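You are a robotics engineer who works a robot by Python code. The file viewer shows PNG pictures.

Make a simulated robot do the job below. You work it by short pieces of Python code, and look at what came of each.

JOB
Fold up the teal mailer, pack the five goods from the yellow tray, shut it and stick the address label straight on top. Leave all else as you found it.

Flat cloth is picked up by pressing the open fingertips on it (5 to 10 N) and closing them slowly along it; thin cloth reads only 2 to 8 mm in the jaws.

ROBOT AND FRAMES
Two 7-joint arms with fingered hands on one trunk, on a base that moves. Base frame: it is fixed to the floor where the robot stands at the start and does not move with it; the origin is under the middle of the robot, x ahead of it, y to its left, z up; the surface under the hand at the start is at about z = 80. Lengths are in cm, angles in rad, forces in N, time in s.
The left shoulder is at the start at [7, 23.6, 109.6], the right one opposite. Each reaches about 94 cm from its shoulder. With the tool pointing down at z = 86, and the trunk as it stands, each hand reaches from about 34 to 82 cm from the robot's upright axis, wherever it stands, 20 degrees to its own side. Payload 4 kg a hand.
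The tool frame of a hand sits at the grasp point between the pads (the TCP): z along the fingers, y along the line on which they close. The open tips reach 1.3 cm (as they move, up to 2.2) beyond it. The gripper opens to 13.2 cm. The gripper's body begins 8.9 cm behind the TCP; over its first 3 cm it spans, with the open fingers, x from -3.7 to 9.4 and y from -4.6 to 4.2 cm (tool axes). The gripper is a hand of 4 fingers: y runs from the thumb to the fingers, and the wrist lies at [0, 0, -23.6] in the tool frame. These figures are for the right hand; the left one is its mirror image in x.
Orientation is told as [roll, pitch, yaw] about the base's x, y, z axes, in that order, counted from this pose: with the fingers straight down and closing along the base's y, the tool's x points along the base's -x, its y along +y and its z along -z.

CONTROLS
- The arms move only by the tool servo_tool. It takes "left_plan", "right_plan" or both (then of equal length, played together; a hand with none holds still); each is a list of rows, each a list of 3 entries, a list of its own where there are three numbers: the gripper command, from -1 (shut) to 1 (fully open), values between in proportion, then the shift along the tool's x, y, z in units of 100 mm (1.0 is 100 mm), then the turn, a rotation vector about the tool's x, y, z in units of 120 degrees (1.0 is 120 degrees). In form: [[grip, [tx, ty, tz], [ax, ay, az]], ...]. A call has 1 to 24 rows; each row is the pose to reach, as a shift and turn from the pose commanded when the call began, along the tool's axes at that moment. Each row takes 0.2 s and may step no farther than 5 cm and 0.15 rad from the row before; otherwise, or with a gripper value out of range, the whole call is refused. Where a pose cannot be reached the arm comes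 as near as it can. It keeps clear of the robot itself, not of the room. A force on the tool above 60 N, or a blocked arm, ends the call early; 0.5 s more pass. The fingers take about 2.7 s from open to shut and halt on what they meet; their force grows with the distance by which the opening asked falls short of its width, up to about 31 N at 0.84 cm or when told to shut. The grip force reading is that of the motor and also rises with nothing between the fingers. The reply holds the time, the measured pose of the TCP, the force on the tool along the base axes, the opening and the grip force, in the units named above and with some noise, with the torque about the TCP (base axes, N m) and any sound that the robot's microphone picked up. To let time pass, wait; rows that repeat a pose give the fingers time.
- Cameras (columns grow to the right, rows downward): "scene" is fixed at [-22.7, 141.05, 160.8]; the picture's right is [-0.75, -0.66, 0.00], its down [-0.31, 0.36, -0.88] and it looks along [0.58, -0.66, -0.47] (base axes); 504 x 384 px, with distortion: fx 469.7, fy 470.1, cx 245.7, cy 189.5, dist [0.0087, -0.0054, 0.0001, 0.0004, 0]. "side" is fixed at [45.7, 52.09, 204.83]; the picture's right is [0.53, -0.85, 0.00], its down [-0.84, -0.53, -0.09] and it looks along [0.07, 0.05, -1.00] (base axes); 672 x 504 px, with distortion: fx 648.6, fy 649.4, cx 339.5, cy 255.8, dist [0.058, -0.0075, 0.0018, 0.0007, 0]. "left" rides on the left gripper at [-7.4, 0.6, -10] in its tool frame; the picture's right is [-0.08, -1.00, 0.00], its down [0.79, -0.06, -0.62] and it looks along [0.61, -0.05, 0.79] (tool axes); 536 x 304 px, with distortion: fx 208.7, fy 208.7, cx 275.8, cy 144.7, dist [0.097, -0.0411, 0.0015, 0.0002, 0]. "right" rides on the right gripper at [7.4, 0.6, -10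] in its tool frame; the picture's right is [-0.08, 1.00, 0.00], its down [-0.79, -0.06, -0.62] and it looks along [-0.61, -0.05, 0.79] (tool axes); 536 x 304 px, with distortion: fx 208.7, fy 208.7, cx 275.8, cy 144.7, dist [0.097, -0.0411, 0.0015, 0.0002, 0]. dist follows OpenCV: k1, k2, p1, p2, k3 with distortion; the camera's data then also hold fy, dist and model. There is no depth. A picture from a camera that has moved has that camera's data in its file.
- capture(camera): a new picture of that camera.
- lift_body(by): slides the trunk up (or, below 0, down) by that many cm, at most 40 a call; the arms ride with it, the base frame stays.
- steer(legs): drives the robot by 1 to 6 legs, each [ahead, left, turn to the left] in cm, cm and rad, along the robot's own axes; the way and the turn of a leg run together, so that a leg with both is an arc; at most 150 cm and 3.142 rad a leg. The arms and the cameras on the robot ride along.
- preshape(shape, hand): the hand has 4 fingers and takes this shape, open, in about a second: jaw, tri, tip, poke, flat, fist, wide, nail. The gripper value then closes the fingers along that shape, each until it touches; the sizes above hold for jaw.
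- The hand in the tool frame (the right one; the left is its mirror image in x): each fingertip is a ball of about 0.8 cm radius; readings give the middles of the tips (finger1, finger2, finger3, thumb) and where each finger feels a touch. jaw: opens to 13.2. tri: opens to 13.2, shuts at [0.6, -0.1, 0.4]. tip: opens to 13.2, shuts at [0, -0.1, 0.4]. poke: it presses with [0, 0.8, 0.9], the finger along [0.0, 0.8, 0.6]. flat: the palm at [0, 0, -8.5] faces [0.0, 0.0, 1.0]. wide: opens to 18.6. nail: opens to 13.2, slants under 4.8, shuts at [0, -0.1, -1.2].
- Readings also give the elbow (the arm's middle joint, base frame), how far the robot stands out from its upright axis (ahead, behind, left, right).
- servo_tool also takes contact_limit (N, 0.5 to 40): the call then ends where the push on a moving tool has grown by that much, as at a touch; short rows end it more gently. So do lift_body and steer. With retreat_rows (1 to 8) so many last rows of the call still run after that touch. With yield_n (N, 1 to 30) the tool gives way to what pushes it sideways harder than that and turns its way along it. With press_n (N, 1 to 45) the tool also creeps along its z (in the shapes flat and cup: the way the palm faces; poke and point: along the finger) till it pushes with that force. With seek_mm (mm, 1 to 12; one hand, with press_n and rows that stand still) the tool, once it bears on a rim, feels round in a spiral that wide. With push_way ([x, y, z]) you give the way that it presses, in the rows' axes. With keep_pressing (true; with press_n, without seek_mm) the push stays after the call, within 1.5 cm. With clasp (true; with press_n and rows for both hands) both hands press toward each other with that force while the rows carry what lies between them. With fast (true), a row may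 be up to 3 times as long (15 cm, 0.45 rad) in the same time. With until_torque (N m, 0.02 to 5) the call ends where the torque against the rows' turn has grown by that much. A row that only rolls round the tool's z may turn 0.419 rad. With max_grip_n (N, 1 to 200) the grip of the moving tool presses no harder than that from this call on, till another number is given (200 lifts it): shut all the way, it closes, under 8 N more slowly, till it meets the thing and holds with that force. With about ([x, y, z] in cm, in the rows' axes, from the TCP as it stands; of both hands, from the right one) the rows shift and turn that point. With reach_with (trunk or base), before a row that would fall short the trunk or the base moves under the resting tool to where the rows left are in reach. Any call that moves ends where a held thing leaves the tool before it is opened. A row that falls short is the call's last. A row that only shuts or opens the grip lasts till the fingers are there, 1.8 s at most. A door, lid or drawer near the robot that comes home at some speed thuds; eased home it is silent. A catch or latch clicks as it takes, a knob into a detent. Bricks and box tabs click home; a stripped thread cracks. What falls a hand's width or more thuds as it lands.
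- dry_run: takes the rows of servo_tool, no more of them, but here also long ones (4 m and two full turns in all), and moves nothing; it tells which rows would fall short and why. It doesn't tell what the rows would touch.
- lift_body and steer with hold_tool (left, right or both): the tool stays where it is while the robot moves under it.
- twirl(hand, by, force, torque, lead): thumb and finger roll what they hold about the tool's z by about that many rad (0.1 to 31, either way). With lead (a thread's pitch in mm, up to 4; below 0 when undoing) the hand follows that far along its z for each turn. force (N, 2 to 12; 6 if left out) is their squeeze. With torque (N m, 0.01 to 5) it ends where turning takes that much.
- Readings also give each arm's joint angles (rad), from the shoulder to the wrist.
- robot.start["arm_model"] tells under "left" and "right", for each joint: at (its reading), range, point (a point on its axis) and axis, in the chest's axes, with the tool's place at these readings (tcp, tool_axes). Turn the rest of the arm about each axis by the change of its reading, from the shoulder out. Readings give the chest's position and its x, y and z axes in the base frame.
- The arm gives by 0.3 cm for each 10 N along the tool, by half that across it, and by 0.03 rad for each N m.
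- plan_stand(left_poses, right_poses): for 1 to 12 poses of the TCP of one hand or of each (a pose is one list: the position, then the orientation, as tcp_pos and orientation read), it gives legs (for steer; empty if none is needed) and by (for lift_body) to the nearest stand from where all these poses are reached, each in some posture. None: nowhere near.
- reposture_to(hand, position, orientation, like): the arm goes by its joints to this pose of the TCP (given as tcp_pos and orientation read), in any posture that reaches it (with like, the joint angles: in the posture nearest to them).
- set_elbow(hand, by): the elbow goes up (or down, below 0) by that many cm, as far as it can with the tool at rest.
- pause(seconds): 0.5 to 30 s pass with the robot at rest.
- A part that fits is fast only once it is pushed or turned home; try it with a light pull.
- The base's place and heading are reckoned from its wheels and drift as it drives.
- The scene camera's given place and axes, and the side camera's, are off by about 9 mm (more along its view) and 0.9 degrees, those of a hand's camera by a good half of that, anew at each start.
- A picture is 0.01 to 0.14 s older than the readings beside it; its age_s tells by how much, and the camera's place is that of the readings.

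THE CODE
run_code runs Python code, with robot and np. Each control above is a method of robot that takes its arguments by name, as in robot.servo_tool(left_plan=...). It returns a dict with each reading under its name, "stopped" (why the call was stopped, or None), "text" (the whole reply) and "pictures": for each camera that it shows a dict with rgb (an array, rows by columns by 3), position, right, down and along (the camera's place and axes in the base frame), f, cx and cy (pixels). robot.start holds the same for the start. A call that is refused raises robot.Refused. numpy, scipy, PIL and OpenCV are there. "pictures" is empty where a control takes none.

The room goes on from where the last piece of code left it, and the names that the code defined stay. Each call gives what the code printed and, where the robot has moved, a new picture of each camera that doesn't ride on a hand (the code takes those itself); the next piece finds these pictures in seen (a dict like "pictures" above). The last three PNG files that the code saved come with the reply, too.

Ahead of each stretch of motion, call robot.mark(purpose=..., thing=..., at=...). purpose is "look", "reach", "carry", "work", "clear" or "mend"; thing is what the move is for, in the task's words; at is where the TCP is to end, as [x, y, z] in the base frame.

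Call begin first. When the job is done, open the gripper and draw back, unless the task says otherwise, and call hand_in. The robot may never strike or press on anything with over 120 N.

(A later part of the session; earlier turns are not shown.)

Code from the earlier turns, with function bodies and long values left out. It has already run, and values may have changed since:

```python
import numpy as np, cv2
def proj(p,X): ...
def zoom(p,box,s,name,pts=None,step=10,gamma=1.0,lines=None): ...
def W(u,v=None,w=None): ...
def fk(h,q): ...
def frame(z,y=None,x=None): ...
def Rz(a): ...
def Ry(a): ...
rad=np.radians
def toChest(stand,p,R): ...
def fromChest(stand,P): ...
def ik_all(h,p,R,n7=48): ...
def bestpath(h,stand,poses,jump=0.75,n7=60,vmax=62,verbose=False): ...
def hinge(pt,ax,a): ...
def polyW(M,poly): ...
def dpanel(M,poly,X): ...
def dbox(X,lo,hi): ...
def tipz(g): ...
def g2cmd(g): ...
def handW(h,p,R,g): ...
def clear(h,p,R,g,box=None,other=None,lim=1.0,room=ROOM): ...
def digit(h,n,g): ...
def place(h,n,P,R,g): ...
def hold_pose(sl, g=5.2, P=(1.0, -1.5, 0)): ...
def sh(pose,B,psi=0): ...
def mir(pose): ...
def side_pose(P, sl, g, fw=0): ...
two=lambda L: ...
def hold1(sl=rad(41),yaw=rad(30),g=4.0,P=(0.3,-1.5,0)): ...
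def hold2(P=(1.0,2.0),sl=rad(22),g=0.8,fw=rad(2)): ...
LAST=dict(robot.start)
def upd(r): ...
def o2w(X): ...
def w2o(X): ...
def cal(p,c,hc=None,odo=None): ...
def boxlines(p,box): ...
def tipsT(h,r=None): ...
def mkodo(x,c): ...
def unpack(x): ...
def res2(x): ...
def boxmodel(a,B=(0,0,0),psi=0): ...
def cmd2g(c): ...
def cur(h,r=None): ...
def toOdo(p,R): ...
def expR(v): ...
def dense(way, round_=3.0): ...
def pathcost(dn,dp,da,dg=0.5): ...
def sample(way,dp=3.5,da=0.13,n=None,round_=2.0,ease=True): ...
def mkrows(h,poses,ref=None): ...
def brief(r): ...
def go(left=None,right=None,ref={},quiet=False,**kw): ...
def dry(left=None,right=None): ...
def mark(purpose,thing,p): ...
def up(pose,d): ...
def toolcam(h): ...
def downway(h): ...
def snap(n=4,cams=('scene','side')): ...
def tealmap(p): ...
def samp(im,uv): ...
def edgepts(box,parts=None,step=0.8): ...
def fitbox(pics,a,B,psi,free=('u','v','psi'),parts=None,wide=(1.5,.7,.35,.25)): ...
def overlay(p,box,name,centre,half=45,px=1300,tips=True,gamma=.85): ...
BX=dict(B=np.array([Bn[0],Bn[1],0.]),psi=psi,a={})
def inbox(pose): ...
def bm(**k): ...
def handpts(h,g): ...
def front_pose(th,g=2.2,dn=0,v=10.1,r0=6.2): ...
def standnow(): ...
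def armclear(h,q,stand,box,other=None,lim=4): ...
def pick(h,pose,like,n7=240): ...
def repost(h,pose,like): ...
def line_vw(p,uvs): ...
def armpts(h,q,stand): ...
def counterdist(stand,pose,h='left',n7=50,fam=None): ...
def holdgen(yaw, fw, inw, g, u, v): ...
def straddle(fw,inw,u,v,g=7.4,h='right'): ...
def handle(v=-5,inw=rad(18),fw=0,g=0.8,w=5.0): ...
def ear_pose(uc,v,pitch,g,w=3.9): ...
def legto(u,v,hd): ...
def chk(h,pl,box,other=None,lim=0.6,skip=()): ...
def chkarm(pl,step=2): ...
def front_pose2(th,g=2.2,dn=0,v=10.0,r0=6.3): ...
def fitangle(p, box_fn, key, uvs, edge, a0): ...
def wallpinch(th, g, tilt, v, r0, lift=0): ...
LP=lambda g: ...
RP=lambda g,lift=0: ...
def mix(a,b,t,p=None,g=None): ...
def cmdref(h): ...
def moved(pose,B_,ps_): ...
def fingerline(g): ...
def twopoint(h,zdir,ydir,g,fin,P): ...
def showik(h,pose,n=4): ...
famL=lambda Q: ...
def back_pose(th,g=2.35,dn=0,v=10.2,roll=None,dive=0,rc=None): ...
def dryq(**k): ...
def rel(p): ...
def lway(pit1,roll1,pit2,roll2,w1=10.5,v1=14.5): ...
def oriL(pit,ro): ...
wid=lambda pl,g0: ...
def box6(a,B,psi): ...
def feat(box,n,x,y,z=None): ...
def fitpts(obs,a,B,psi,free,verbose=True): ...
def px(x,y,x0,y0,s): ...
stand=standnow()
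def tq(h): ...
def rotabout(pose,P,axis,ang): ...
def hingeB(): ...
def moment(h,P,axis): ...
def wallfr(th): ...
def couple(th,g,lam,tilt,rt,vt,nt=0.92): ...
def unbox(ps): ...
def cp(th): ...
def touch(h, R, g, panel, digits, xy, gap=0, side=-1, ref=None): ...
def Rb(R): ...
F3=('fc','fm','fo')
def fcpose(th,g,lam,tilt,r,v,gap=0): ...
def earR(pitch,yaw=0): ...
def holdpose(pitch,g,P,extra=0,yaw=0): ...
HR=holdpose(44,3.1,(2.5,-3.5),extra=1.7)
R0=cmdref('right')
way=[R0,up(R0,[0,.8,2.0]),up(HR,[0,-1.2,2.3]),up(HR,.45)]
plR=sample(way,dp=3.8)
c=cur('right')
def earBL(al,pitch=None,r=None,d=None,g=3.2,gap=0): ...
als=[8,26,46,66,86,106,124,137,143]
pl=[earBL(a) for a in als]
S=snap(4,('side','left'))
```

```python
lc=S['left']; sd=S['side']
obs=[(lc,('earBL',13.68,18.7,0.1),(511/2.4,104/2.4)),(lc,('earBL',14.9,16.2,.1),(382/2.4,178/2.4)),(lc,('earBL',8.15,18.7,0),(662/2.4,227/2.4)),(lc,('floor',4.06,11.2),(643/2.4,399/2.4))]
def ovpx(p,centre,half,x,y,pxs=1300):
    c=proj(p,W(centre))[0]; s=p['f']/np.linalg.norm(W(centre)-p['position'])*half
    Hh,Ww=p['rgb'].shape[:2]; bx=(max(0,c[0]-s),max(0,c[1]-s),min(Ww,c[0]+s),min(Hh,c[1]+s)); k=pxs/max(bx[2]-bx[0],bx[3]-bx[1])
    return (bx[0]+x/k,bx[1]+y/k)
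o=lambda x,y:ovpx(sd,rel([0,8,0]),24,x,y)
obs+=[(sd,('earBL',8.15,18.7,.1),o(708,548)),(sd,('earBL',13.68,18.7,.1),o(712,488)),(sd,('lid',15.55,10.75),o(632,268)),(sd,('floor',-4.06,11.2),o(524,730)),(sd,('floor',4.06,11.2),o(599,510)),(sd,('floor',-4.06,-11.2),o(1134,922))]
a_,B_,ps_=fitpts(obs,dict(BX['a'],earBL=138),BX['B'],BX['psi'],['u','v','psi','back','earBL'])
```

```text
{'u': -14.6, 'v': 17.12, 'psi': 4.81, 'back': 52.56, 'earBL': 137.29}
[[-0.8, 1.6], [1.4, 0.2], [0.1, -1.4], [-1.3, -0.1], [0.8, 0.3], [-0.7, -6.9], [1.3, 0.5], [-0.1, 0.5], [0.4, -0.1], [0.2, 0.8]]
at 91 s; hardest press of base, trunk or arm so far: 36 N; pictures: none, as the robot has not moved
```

```python
BX['B']=np.array([-14.6,17.12,0]); BX['psi']=rad(4.85)
pl=[earBL(153,d=5.0,r=5.0,pitch=42),earBL(161,d=5.1,r=4.9,pitch=42)]
chk('left',pl,bm(earBL=152,back=50),handW('right',*cur('right')),lim=.6)
mark('work','teal mailer: crease the back left ear',pl[-1][0])
r=go(left=pl); print(tq('left'),LAST['left_fingertips'])
S=snap(4,('side','left'))
overlay(S['side'],bm(earBL=152,back=50),'a.png',rel([0,8,0]),half=24)
zoom(S['left'],(0,0,536,304),2.4,'b.png',step=40,lines=boxlines(S['left'],bm(earBL=152,back=50)))
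```

```text
left 2 rows; near: [(0.0, 1, 'foT', 'earBL'), (0.2, 1, 'fmT', 'earBL'), (0.2, 1, 'fo', 'earBL'), (0.4, 1, 'fcT', 'earBL'), (0.4, 1, 'fm', 'earBL')]
t 91.6 stopped: None
  left T [-11.09  26.27   4.34] z [ 0.11 -0.74 -0.67] F [0.1 1.1 0.8] open 4.73 gf 0.1 q [ 1.    1.6  -1.1   2.01 -0.92  0.64  2.35] elb [-44.  55.  30.]
  right T [-11.87  14.31   2.51] z [-0.07  0.72 -0.69] F [ 3.5 -1.4 19.3] open 4.61 gf 0.1 q [ 1.11  0.26 -1.16  1.79 -1.15 -0.12  2.41] elb [-19. -34.  16.]
  > left_touch: [-, -, [2.32, 3.58, 1.07], -]
  > right_touch: [-, -, [-2.83, 3.18, 1.38], [-0.6, -3.51, 1.41]]
  > left joints allow a turn about the tool's z of: [5.236, -0.524]
  > hardest press of base, trunk or arm so far: 36 N
  > stops so far: 1
[ 0.075 -0.034  0.   ] [[-2.37, 3.3, 0.48], [0.1, 3.22, 0.51], [2.35, 3.16, 0.49], [0.0, -3.2, 0.39]]
at 92 s; hardest press of base, trunk or arm so far: 36 N; pictures: scene, side, a.png, b.png
```

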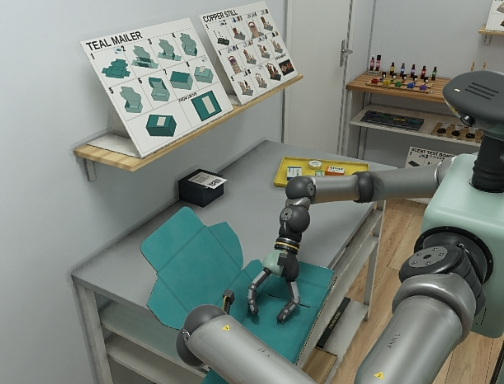

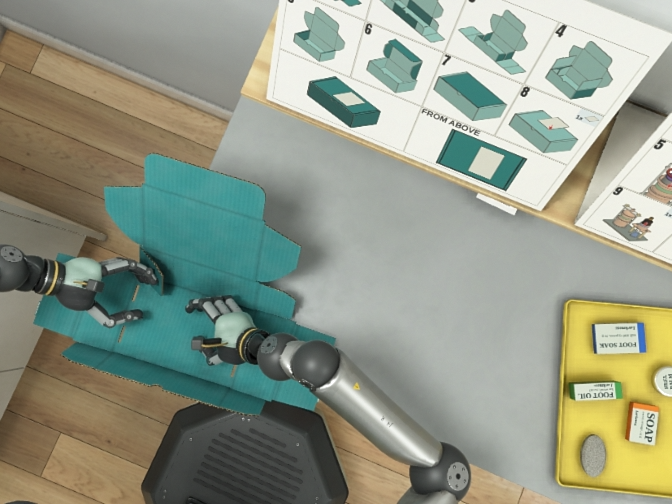

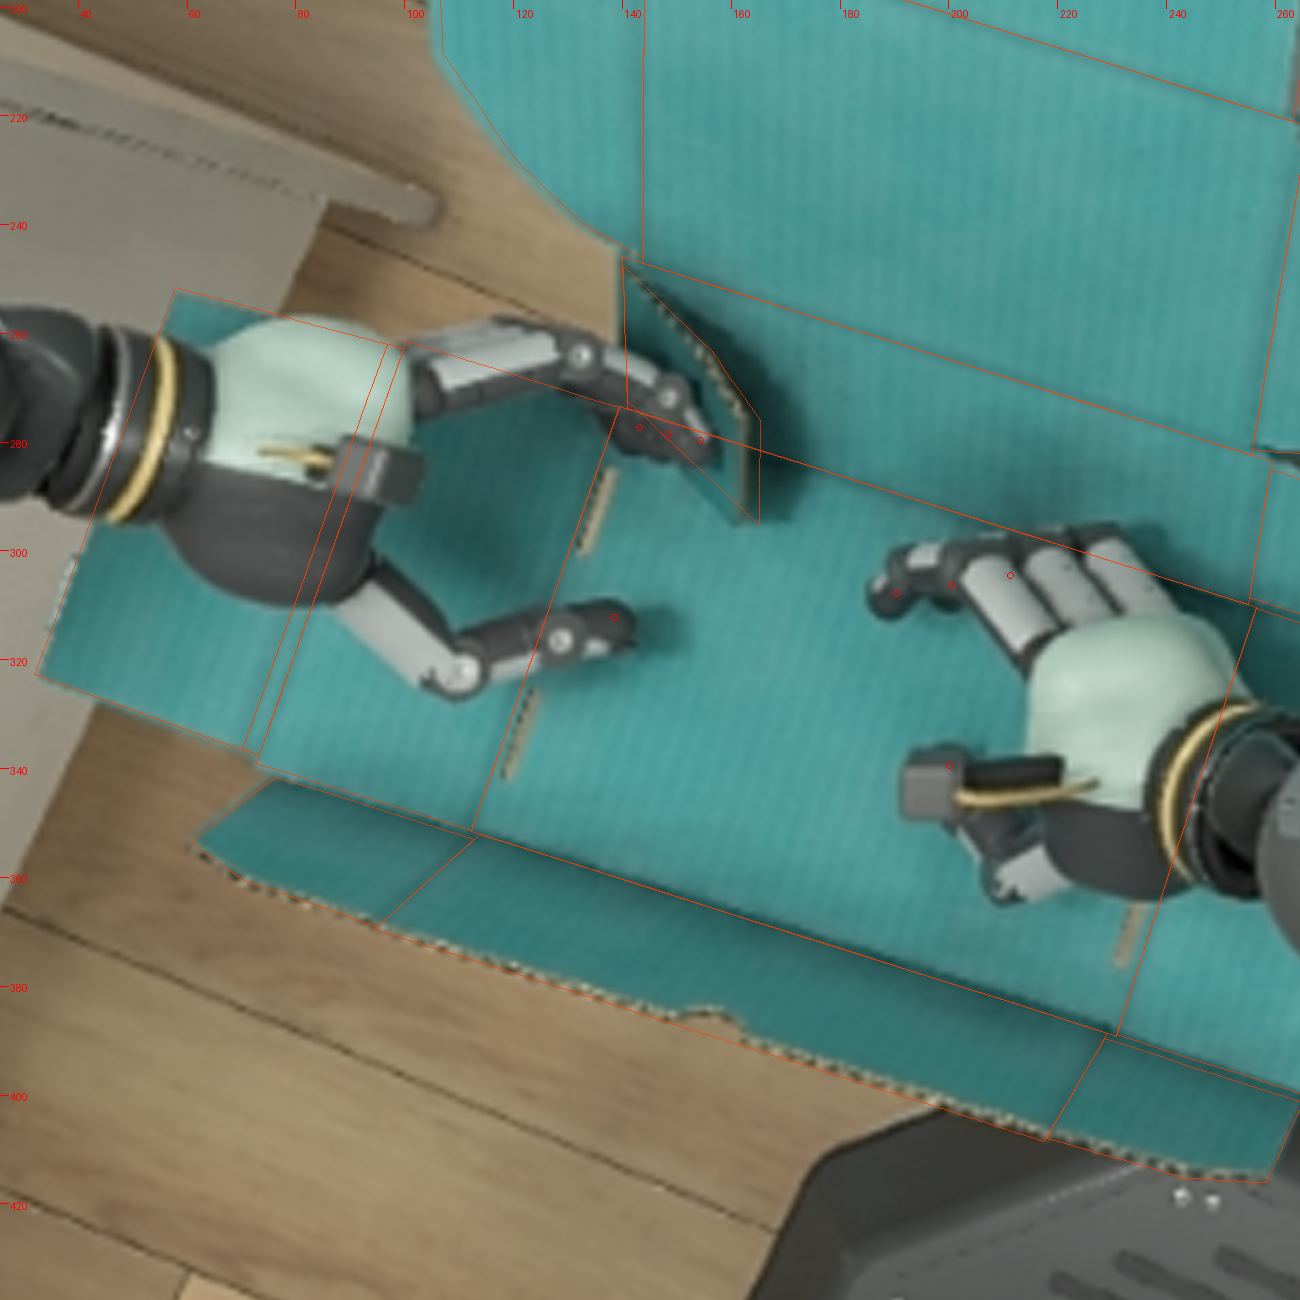

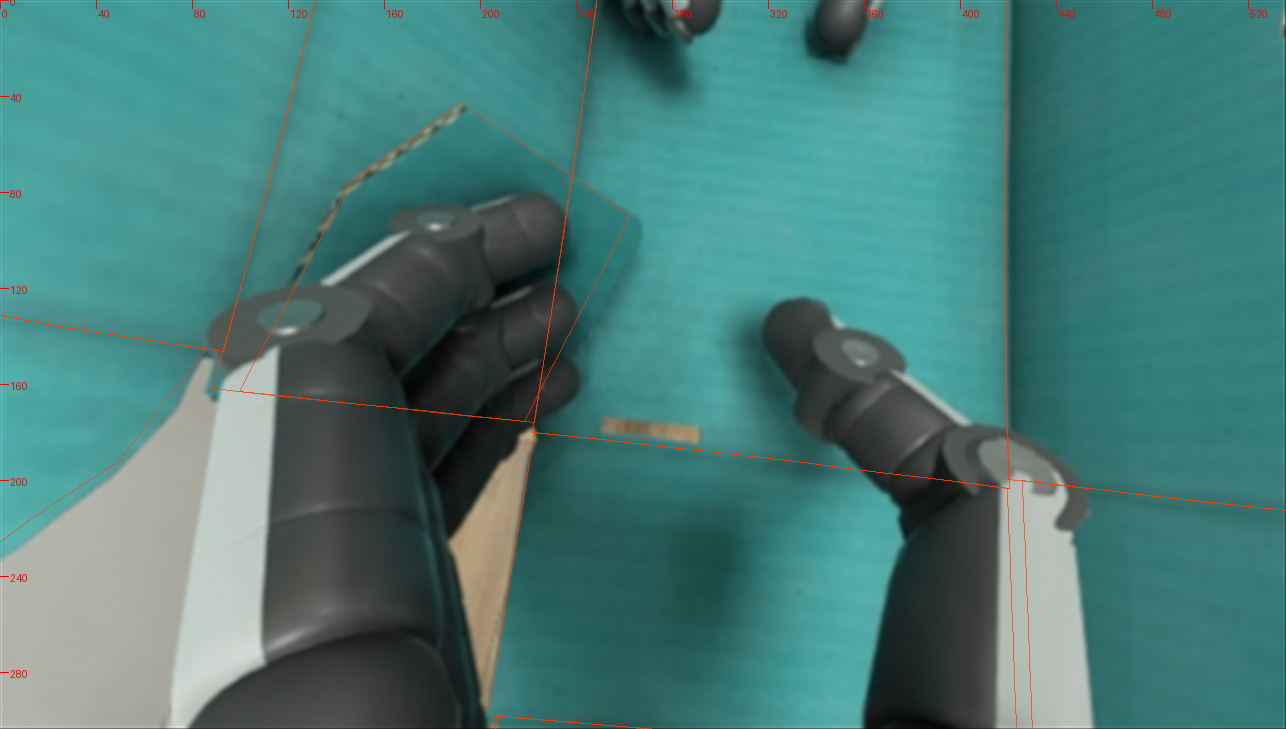

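```python
RE=earR(42,3)
def earFL(al,g=2.3,gap=0,d=None,r=4.2):
    d=np.interp(al,[0,60,110,160],[5.3,5.3,4.8,4.9]) if d is None else d
    return touch('left',RE,g,bm(earFL=al)['earFL'],('th',),(-7.75-r,11.48+d),gap)
def thumbat(P,R,g,h='left'): return place(h,'th',rel(P),R,g)
als=[15,35,55,75,95,115,135,150,162,168]
way=[cur('left'),thumbat([-0.6,15.5,4.6],RE,2.8),thumbat([-5.5,20.9,4.4],RE,2.4),thumbat([-10.6,21.0,4.0],RE,2.3),earFL(0,gap=.4,d=6.0)]+[earFL(a) for a in als]
pl=sample(way,dp=2.9,round_=1.2); print(len(pl),dryq(left=pl)); chkarm(pl)
chk('left',pl[2:9],bm(earBL=75),lim=.6)
chk('left',[earFL(a) for a in als],lambda i:bm(earBL=75,earFL=als[i]),handW('right',*cur('right')),lim=.6)
print([unbox((p+R@digit('left','th',g),R,g))[0].round(1).tolist() for p,R,g in pl])
```

```text
15 every row is in reach
counter clearance (any elbow) [12.0, 12.2, 9.2, 8.0, 10.3, 13.0, 9.3, 13.9]
left 7 rows; near: [(-0.1, 0, 'fcT', 'earBL'), (-0.0, 6, 'thT', 'earFL'), (0.3, 6, 'th', 'earFL'), (0.4, 0, 'fc', 'earBL')]
left 10 rows; near: [(-0.8, 9, 'th', 'earFL'), (-0.4, 9, 'th', 'front'), (0.0, 0, 'thT', 'earFL'), (0.2, 5, 'fo', 'earBL')]
[[0.6, 9.7, 4.2], [0.1, 12.3, 4.4], [-0.5, 14.9, 4.6], [-2.0, 17.1, 4.5], [-3.8, 19.0, 4.5], [-5.7, 20.8, 4.4], [-8.4, 21.0, 4.2], [-10.6, 20.1, 3.9], [-10.1, 17.5, 3.7], [-7.7, 16.5, 4.6], [-5.6, 15.0, 5.4], [-4.7, 12.6, 5.8], [-5.0, 9.9, 5.7], [-6.4, 7.6, 5.1], [-7.5, 6.9, 4.7]]
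at 92 s; hardest press of base, trunk or arm so far: 36 N; pictures: scene, side
```

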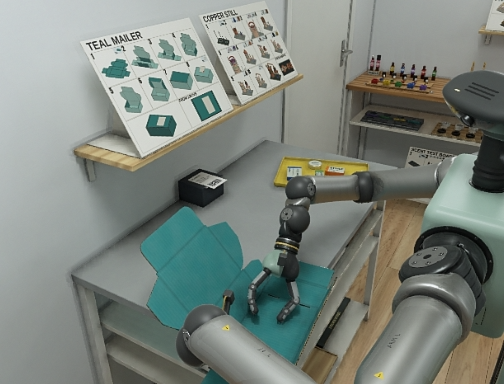

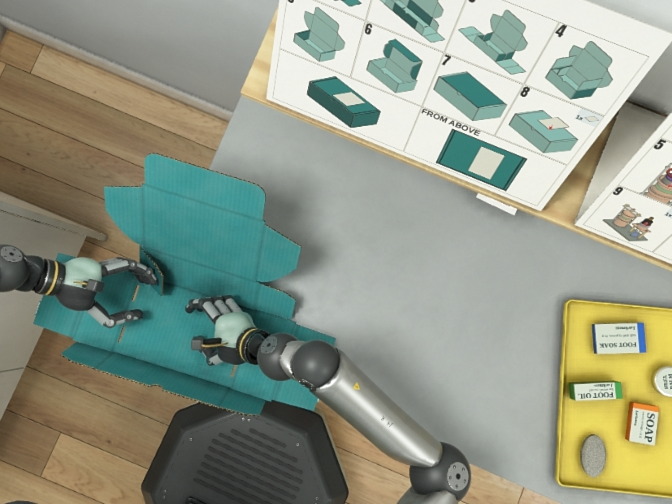

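```python
pl[-1]=earFL(165)
mark('work','teal mailer: fold the front left ear in',pl[-1][0])
r=go(left=pl); print(tq('left'),LAST['left_fingertips'])
S=snap(4,('side','left'))
b=bm(earBL=75,earFL=152,front=58)
overlay(S['side'],b,'a.png',rel([0,8,0]),half=24)
zoom(S['left'],(0,0,536,304),2.4,'b.png',step=40,lines=boxlines(S['left'],b))
```

```text
t 95.3 stopped: None
  left T [-20.07  24.03   5.19] z [ 0.1  -0.74 -0.67] F [ 0.5 -0.4 -0.2] open 2.84 gf 0.2 q [ 1.1   1.84 -1.29  2.32 -0.77  0.6   2.41] elb [-51.  55.  34.]
  right T [-11.89  14.33   2.53] z [-0.06  0.72 -0.69] F [ 1.6 -1.  19. ] open 4.56 gf 0.1 q [ 1.11  0.25 -1.16  1.78 -1.15 -0.13  2.41] elb [-19. -34.  16.]
  > left_touch: [-, -, -, [0.52, -3.21, 0.8]]
  > right_touch: [-, -, [-2.76, 2.98, 1.36], [-0.54, -3.48, 1.33]]
  > left joints allow a turn about the tool's z of: [5.411, -0.524]
  > hardest press of base, trunk or arm so far: 36 N
  > stops so far: 1
[ 0.023  0.016 -0.01 ] [[-2.28, 2.28, 0.5], [-0.04, 2.3, 0.66], [2.3, 2.28, 0.64], [-0.02, -2.34, 0.41]]
at 95 s; hardest press of base, trunk or arm so far: 36 N; pictures: scene, side, a.png, b.png
```

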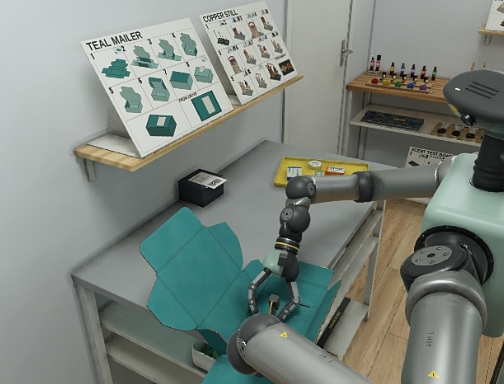

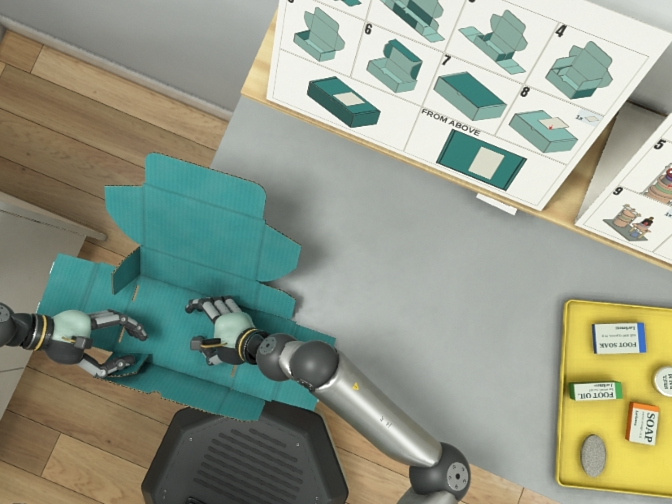

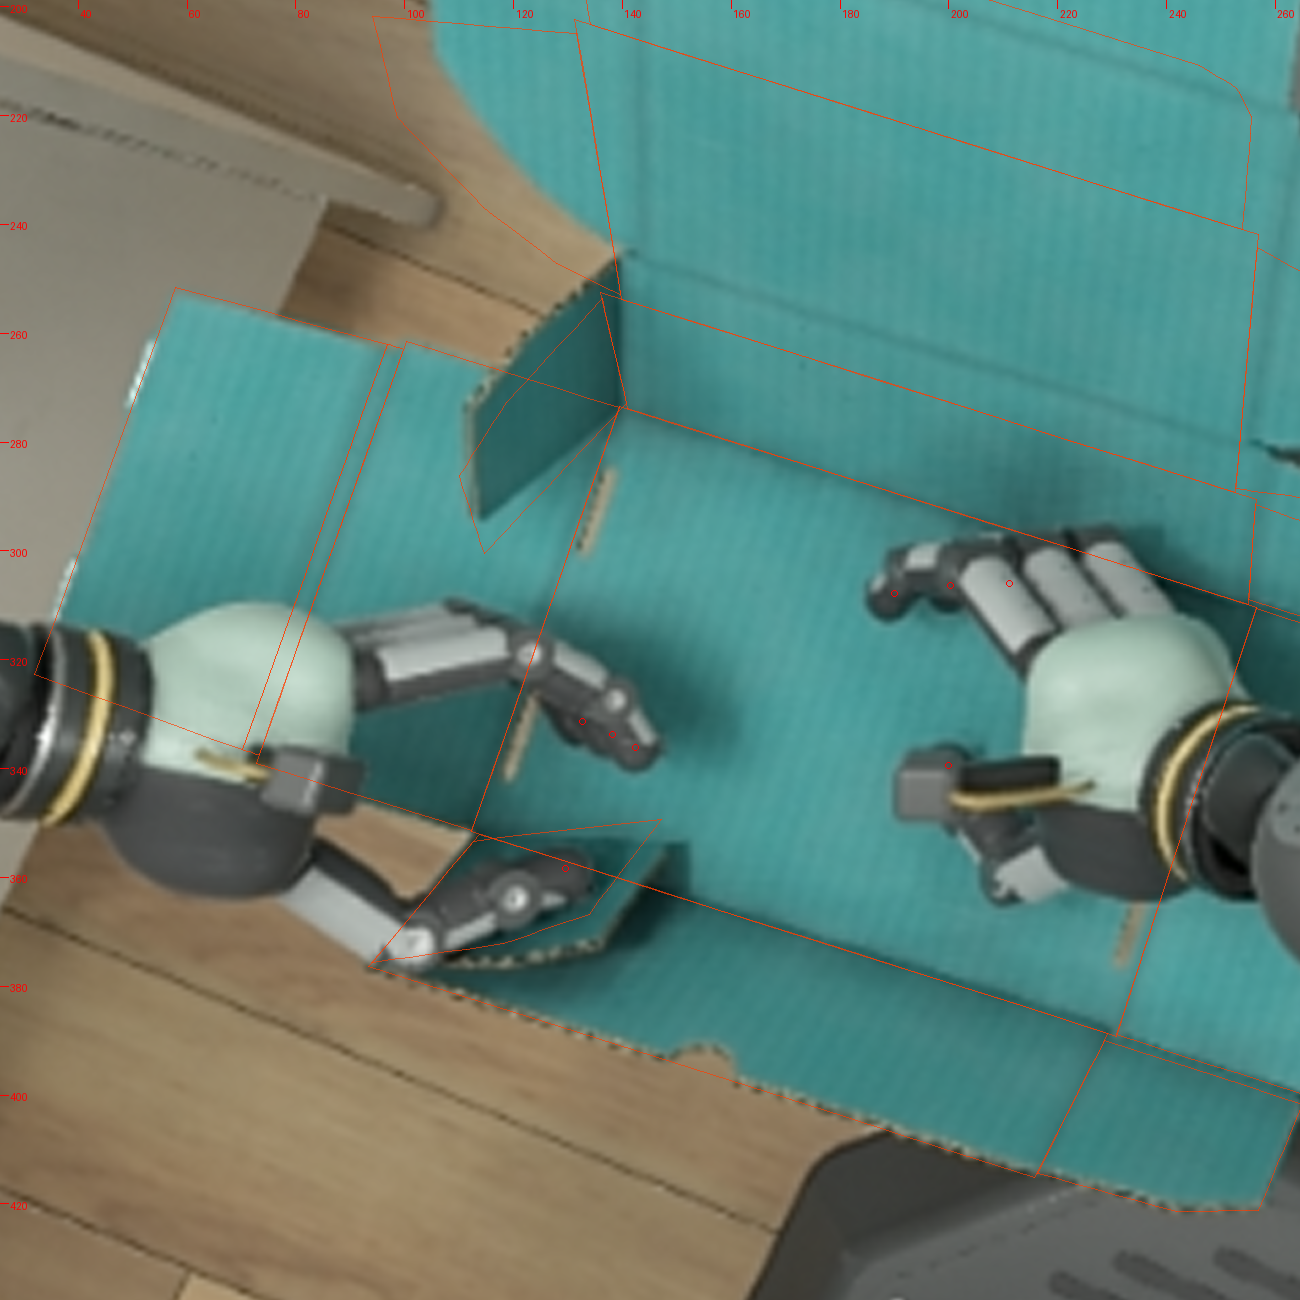

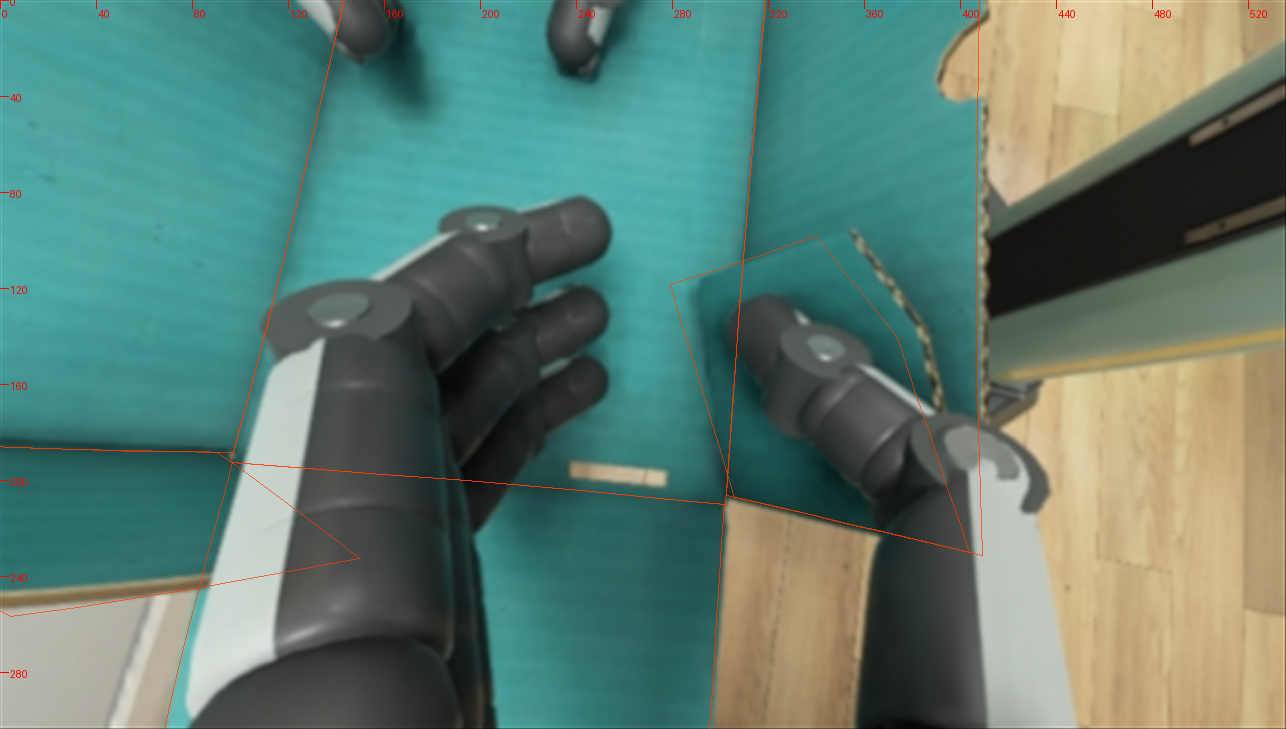

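```python
lc=S['left']; sd=S['side']
o=lambda x,y:ovpx(sd,rel([0,8,0]),24,x,y)
obs=[(sd,('earBL',8.15,18.7,.1),o(480,520)),(sd,('earBL',13.68,18.7,.1),o(467,410)),(sd,('lid',15.55,10.75),o(637,254)),(sd,('floor',-4.06,11.2),o(523,732)),(sd,('floor',4.06,11.2),o(599,511)),(sd,('floor',-4.06,-11.2),o(1134,924)),
(lc,('earFL',-13.68,18.7,.1),(853/2.4,229/2.4)),(lc,('earFL',-14.9,16.2,.1),(925/2.4,330/2.4)),(lc,('earFL',-8.15,18.7,0),(697/2.4,284/2.4)),(lc,('floor',-4.06,11.2),(618/2.4,474/2.4)),(sd,('front',-15.38,11.48,.1),o(370,967)),(sd,('earFL',-13.68,18.7,.1),o(600,945))]
a_,B_,ps_=fitpts(obs,dict(BX['a'],earBL=75,earFL=160,back=50,front=58),BX['B'],BX['psi'],['u','v','psi','back','earBL','front','earFL'])
a2,_,_=fitbox([S['side']],dict(a_),B_,ps_,free=('lid',),parts=['tuck','dustR','dustL']); print(a2)
overlay(S['side'],boxmodel(a2,B_,ps_),'a.png',rel([6,0,0]),half=36)
```

```text
{'u': -14.52, 'v': 17.17, 'psi': 5.38, 'back': 47.69, 'earBL': 74.26, 'front': 56.48, 'earFL': 161.67}
[[-0.7, 0.3], [0.5, -0.2], [0.7, 0.8], [-0.3, 0.6], [-0.3, 0.1], [0.2, -0.2], [0.1, 0.9], [-0.8, -0.3], [-0.1, -2.1], [-0.2, 0.8], [-0.1, 1.1], [-0.1, 0.7]]
{'front': np.float64(56.479145087756784), 'back': np.float64(47.69010524645131), 'lid': np.float64(0.6375), 'earBL': np.float64(74.26082794123529), 'earFL': np.float64(161.66956100730405)}
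at 95 s; hardest press of base, trunk or arm so far: 36 N; pictures: a.png
```

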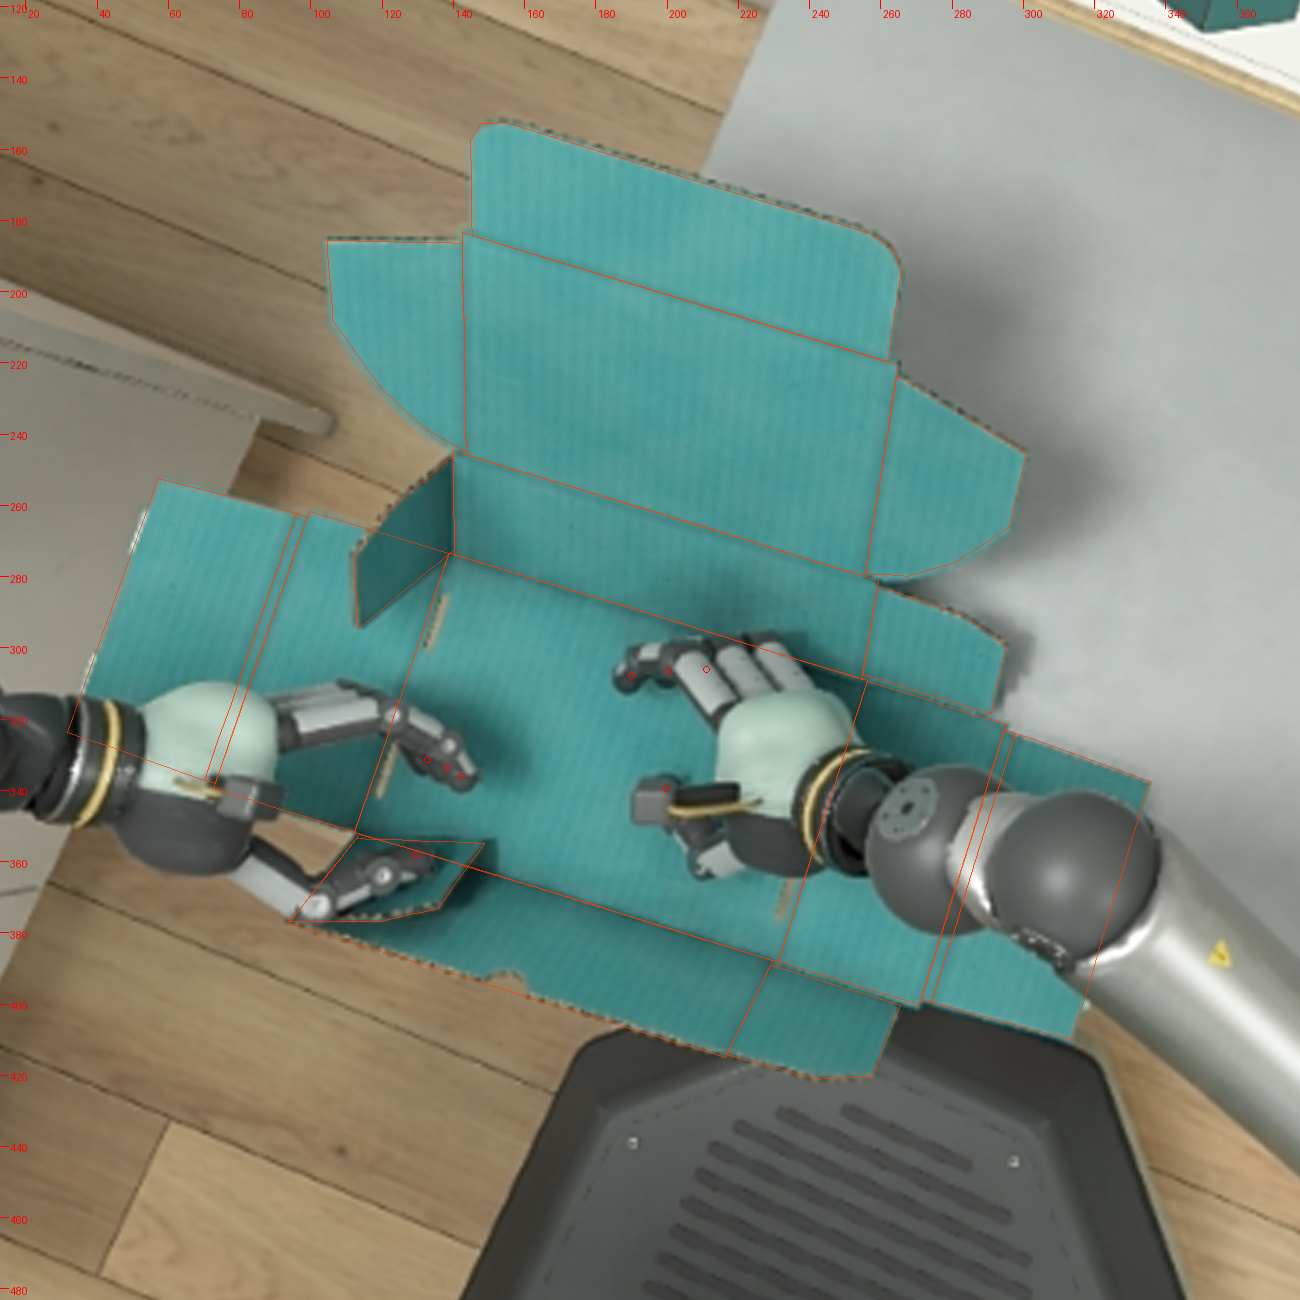

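```python
BX['B']=np.array([-14.55,17.15,0]); BX['psi']=rad(5.15); BX['a']={'front':62,'back':47,'lid':0,'earBL':74,'earFL':80}
# droop of the left side from the side and scene pictures
a2,_,_=fitbox([S['side']],dict(BX['a']),BX['B'],BX['psi'],free=('sideL',),parts=['innerL']); print('sideL',a2['sideL'])
def sideR_(sl,fw): return Rb(Ry(-rad(fw))@frame([0,-np.sin(rad(sl)),-np.cos(rad(sl))],y=[0,-np.cos(rad(sl)),np.sin(rad(sl))]))
def hookL(phi,ro,sl,fw,g,s,u,gap=0): return touch('left',sideR_(sl,fw),g,bm(sideL=phi,rollL=ro)['innerL'],('th',),(u,20.22+s),gap)
for sl,fw in ((35,0),(35,12),(40,12),(30,12),(35,22)):
    ps=hookL(-3,0,sl,fw,3.3,9.2,0,.8); Q=ik_all('left',*toChest(stand,*ps[:2]),80); Q=Q[famL(Q)]
    print(sl,fw,len(Q),round(counterdist(stand,ps,fam=famL),1),clear('left',*ps,bm(sideL=-3),lim=1))
    for q in Q[np.linspace(0,len(Q)-1,3).astype(int)] if len(Q) else []: print('    ',q.round(2),fromChest(stand,fk('left',q)[2][3]).round(0))
for u in (0,2.5):
  for sl in (5,20):
    ps=hookL(105,14,sl,8,1.6,5.8,u); print(u,sl,clear('left',*ps,bm(sideL=105,rollL=14),handW('right',*cur('right')),lim=1.2)); showik('left',ps,3)
```

```text
sideL -0.64375
35 0 24 5.9 [(0.9, 'fcT', 'innerL'), (0.9, 'fmT', 'innerL'), (0.9, 'foT', 'innerL')]
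     [ 1.04  1.7  -1.2   1.7  -1.3   0.64  0.19] [-47.  55.  32.]
     [2.75 0.84 2.41 1.82 0.22 0.9  0.87] [-36.  47.  49.]
     [2.19 0.54 2.16 1.71 1.25 0.67 1.33] [-23.  39.  45.]
35 12 19 5.8 [(0.3, 'fcT', 'innerL'), (0.8, 'fmT', 'innerL')]
     [ 1.72  1.86 -1.79  1.83 -1.24  0.53  0.11] [-53.  55.  28.]
     [-0.26  2.27 -0.89  1.92  0.3   0.74  0.72] [-39.  48.  49.]
     [2.19 0.55 2.07 1.82 1.32 0.49 1.1 ] [-23.  40.  45.]
40 12 21 3.9 [(0.8, 'fcT', 'innerL')]
     [ 1.79  1.84 -1.87  1.75 -1.27  0.62  0.04] [-52.  55.  28.]
     [-0.23  2.2  -0.9   1.85  0.32  0.85  0.72] [-40.  50.  47.]
     [-0.84  2.46 -1.    1.76  1.22  0.64  1.1 ] [-27.  44.  45.]
30 12 17 7.8 [(-0.2, 'fcT', 'innerL'), (0.3, 'fmT', 'innerL'), (0.5, 'fc', 'innerL'), (0.8, 'foT', 'innerL')]
     [ 1.62  1.86 -1.7   1.91 -1.2   0.44  0.19] [-53.  55.  29.]
     [-0.27  2.33 -0.87  1.99  0.27  0.64  0.72] [-39.  47.  51.]
     [2.06 0.42 1.99 1.88 1.43 0.34 1.1 ] [-19.  36.  43.]
35 22 18 5.3 [(-0.2, 'fcT', 'innerL'), (0.4, 'fc', 'innerL'), (0.6, 'fmT', 'innerL')]
     [-0.95  1.09  1.1   1.89 -1.37  0.38 -0.04] [-57.  53.  21.]
     [ 0.05  2.17 -1.06  1.99  0.16  0.65  0.49] [-46.  51.  47.]
     [-0.86  2.51 -1.08  1.91  1.26  0.43  0.87] [-26.  42.  46.]
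0 5 [(-0.0, 'thT', 'innerL'), (0.6, 'th', 'innerL'), (0.9, 'foT', 'innerL'), (1.1, 'fmT', 'innerL'), (1.2, 'fo', 'innerL')]
left [-15.1  22.9  14.3] 3
     [ 2.5   1.11 -2.05  2.4  -1.42  0.41  1.39] [-35.  50.  43.] []
     [-0.64  2.03  1.09  2.4  -1.42  0.41  1.39] [-35.  50.  43.] []
     [-0.12  2.39  0.34  2.42 -0.83  0.48  1.44] [-41.  43.  56.] []
0 20 [(-0.0, 'thT', 'innerL'), (0.6, 'fmT', 'innerL'), (0.6, 'foT', 'innerL'), (0.6, 'th', 'innerL'), (0.7, 'fcT', 'innerL'), (0.9, 'fc', 'innerL'), (0.9, 'fm', 'innerL'), (1.1, 'fo', 'innerL')]
left [-15.2  23.1  14.7] 3
     [ 0.01  2.01  0.28  2.39 -0.99  0.51  1.24] [-44.  51.  45.] []
     [ 0.09  2.31 -0.    2.4  -0.59  0.55  1.29] [-46.  46.  54.] []
     [ 2.79 -0.23  2.36  2.39  0.93  0.52  1.49] [-34.  14.  61.] []
2.5 5 [(0.0, 'thT', 'innerL'), (0.6, 'th', 'innerL'), (0.9, 'foT', 'innerL'), (1.1, 'fmT', 'innerL'), (1.2, 'fo', 'innerL')]
left [-12.7  23.1  14.3] 3
     [ 2.62  1.03 -2.26  2.32 -1.3   0.41  1.34] [-35.  48.  46.] []
     [-0.52  2.12  0.88  2.32 -1.3   0.41  1.34] [-35.  48.  46.] []
     [-0.22  2.36  0.42  2.34 -0.91  0.47  1.39] [-38.  44.  54.] []
2.5 20 [(-0.0, 'thT', 'innerL'), (0.6, 'fmT', 'innerL'), (0.6, 'foT', 'innerL'), (0.6, 'th', 'innerL'), (0.7, 'fcT', 'innerL'), (0.9, 'fc', 'innerL'), (0.9, 'fm', 'innerL'), (1.1, 'fo', 'innerL')]
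left [-12.7  23.3  14.7] 5
     [-0.19  1.96  0.48  2.3  -1.08  0.5   1.18] [-41.  52.  44.] []
     [ 0.    2.39 -0.01  2.33 -0.49  0.56  1.29] [-44.  44.  55.] []
     [ 2.56 -0.37  2.16  2.29  1.26  0.46  1.59] [-28.  10.  57.] []
at 95 s; hardest press of base, trunk or arm so far: 36 N; pictures: none, as the robot has not moved
```

```python
def raiseL(sl1,fw0,fw1,u,phi1=104):
    out=[]
    for ph in (2,12,25,40,55,70,85,97,phi1):
        f=lambda a,b:float(np.interp(ph,[0,100],[a,b])); ro=float(np.interp(ph,[0,15],[0,13]))
        out.append((hookL(ph,ro,float(np.interp(ph,[20,100],[35,sl1])),f(fw0,fw1),f(3.3,2.2),float(np.interp(ph,[0,35],[6.4,5.6])),u),ph,ro))
    return out
for sl1,fw0,fw1,u in ((50,4,-8,1.5),(50,4,-16,1.5),(62,4,-10,1.5),(40,4,-14,1.5)):
    rs=raiseL(sl1,fw0,fw1,u); e0=hookL(-1,0,35,fw0,3.3,9.3,u,.6)
    sc_,path=bestpath('left',stand,[e0[:2]]+[p[0][:2] for p in rs]); print(sl1,fw0,fw1,sc_)
    if sc_ is not None: print(path[[0,5,-1]].round(2))
    chk('left',[p[0] for p in rs],lambda i:bm(sideL=rs[i][1],rollL=rs[i][2]),handW('right',*cur('right')),lim=.7)
    c0=cur('left')
    wayA=[c0,thumbat([-4.2,12.5,5.4],c0[1],2.3),thumbat([-2.5,17.5,5.0],mix(c0,e0,.15)[1],2.6),thumbat([0,26,3.5],mix(c0,e0,.8)[1],3.1),up(e0,[0,.3,2.0]),e0]
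    plA=sample(wayA,round_=1.2); print(len(plA),dryq(left=plA),'|',dryq(left=plA[1::2]+[e0]+[p[0] for p in rs]))
```

```text
50 4 -8 0.46104776463172126
[[ 0.26  1.89 -0.69  1.77 -0.83  0.79  0.36]
 [ 0.21  2.06 -0.39  1.94 -0.78  1.03  0.76]
 [ 0.08  1.8  -0.03  2.05 -0.85  0.94  1.07]]
left 9 rows; near: [(-0.5, 0, 'th', 'innerL'), (-0.0, 0, 'thT', 'innerL')]
17 every row is in reach | every row is in reach
50 4 -16 0.5098548277150596
[[ 0.26  1.89 -0.69  1.77 -0.83  0.79  0.36]
 [ 0.09  2.06 -0.28  1.88 -0.83  1.08  0.76]
 [-0.15  1.9   0.1   1.98 -0.75  1.05  1.17]]
left 9 rows; near: [(-0.5, 0, 'th', 'innerL'), (-0.0, 0, 'thT', 'innerL')]
17 every row is in reach | every row is in reach
62 4 -10 0.5120959341471876
[[ 0.26  1.89 -0.69  1.77 -0.83  0.79  0.36]
 [ 0.21  2.03 -0.44  1.89 -0.73  1.11  0.76]
 [ 0.52  1.71 -0.53  2.   -0.77  1.03  1.07]]
left 9 rows; near: [(-0.5, 0, 'th', 'innerL'), (-0.0, 0, 'thT', 'innerL')]
17 every row is in reach | every row is in reach
40 4 -14 0.49251729972530267
[[ 0.26  1.89 -0.69  1.77 -0.83  0.79  0.36]
 [ 0.09  2.07 -0.24  1.92 -0.88  1.01  0.76]
 [-0.21  2.02  0.19  2.02 -0.79  0.99  1.17]]
left 9 rows; near: [(-0.5, 0, 'th', 'innerL'), (-0.0, 0, 'thT', 'innerL')]
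17 every row is in reach | every row is in reach
at 95 s; hardest press of base, trunk or arm so far: 36 N; pictures: scene, side
```

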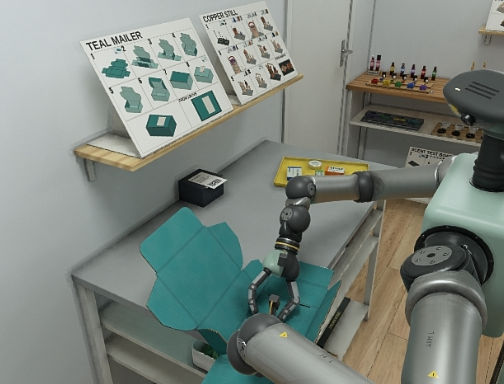

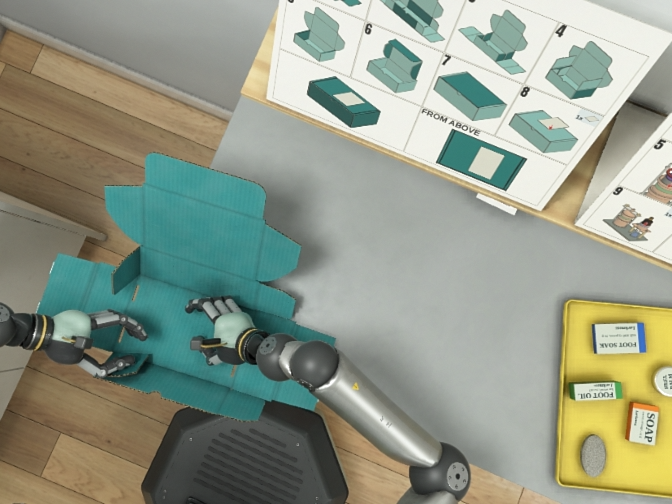

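```python
e0=hookL(-1,0,35,4,3.6,9.2,1.5,.8); c0=cur('left')
wayA=[c0,thumbat([-4.6,10.0,5.7],mix(c0,e0,.03)[1],2.3),thumbat([-3.4,15.0,5.4],mix(c0,e0,.22)[1],2.5),thumbat([0.6,27.5,3.0],mix(c0,e0,.85)[1],3.4),up(e0,[0,.15,2.0]),e0]
plA=sample(wayA,round_=1.2); print(len(plA),dryq(left=plA)); chkarm(plA)
chk('left',plA[3:],bm(sideL=-1),lim=.7)
res=[z for ps in plA[4:] for z in clear('left',*ps,bm(sideL=-1),lim=0.1)]
if not res:
    mark('reach','teal mailer: left side wall',e0[0])
    r=go(left=plA)
    S=snap(4,('side','left','scene'))
    overlay(S['side'],bm(),'a.png',rel([3,8,0]),half=30)
    zoom(S['left'],(0,0,536,304),2.4,'b.png',step=40,lines=boxlines(S['left'],bm()))
```

```text
16 every row is in reach
counter clearance (any elbow) [6.3, 12.3, 10.8, 13.4, 12.5, 11.7, 10.8, 7.9]
left 13 rows; near: [(0.7, 11, 'thT', 'innerL')]
t 98.9 stopped: None
  left T [-15.61  43.73   0.44] z [ 0.11 -0.57 -0.82] F [-1.  -0.9  0.9] open 5.45 gf 0.1 q [ 0.8   1.75 -1.01  1.75 -1.15  0.67  0.23] elb [-48.  55.  33.]
  right T [-11.93  14.33   2.5 ] z [-0.06  0.72 -0.69] F [ 2.2 -2.1 19.3] open 4.62 gf 0.1 q [ 1.11  0.26 -1.16  1.79 -1.15 -0.13  2.42] elb [-19. -34.  16.]
  > right_touch: [-, -, [-2.8, 3.32, 1.49], [-0.59, -3.47, 1.4]]
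  > left joints allow a turn about the tool's z of: [3.316, -2.793]
  > hardest press of base, trunk or arm so far: 36 N
  > stops so far: 1
at 99 s; hardest press of base, trunk or arm so far: 36 N; pictures: scene, side, a.png, b.png
```

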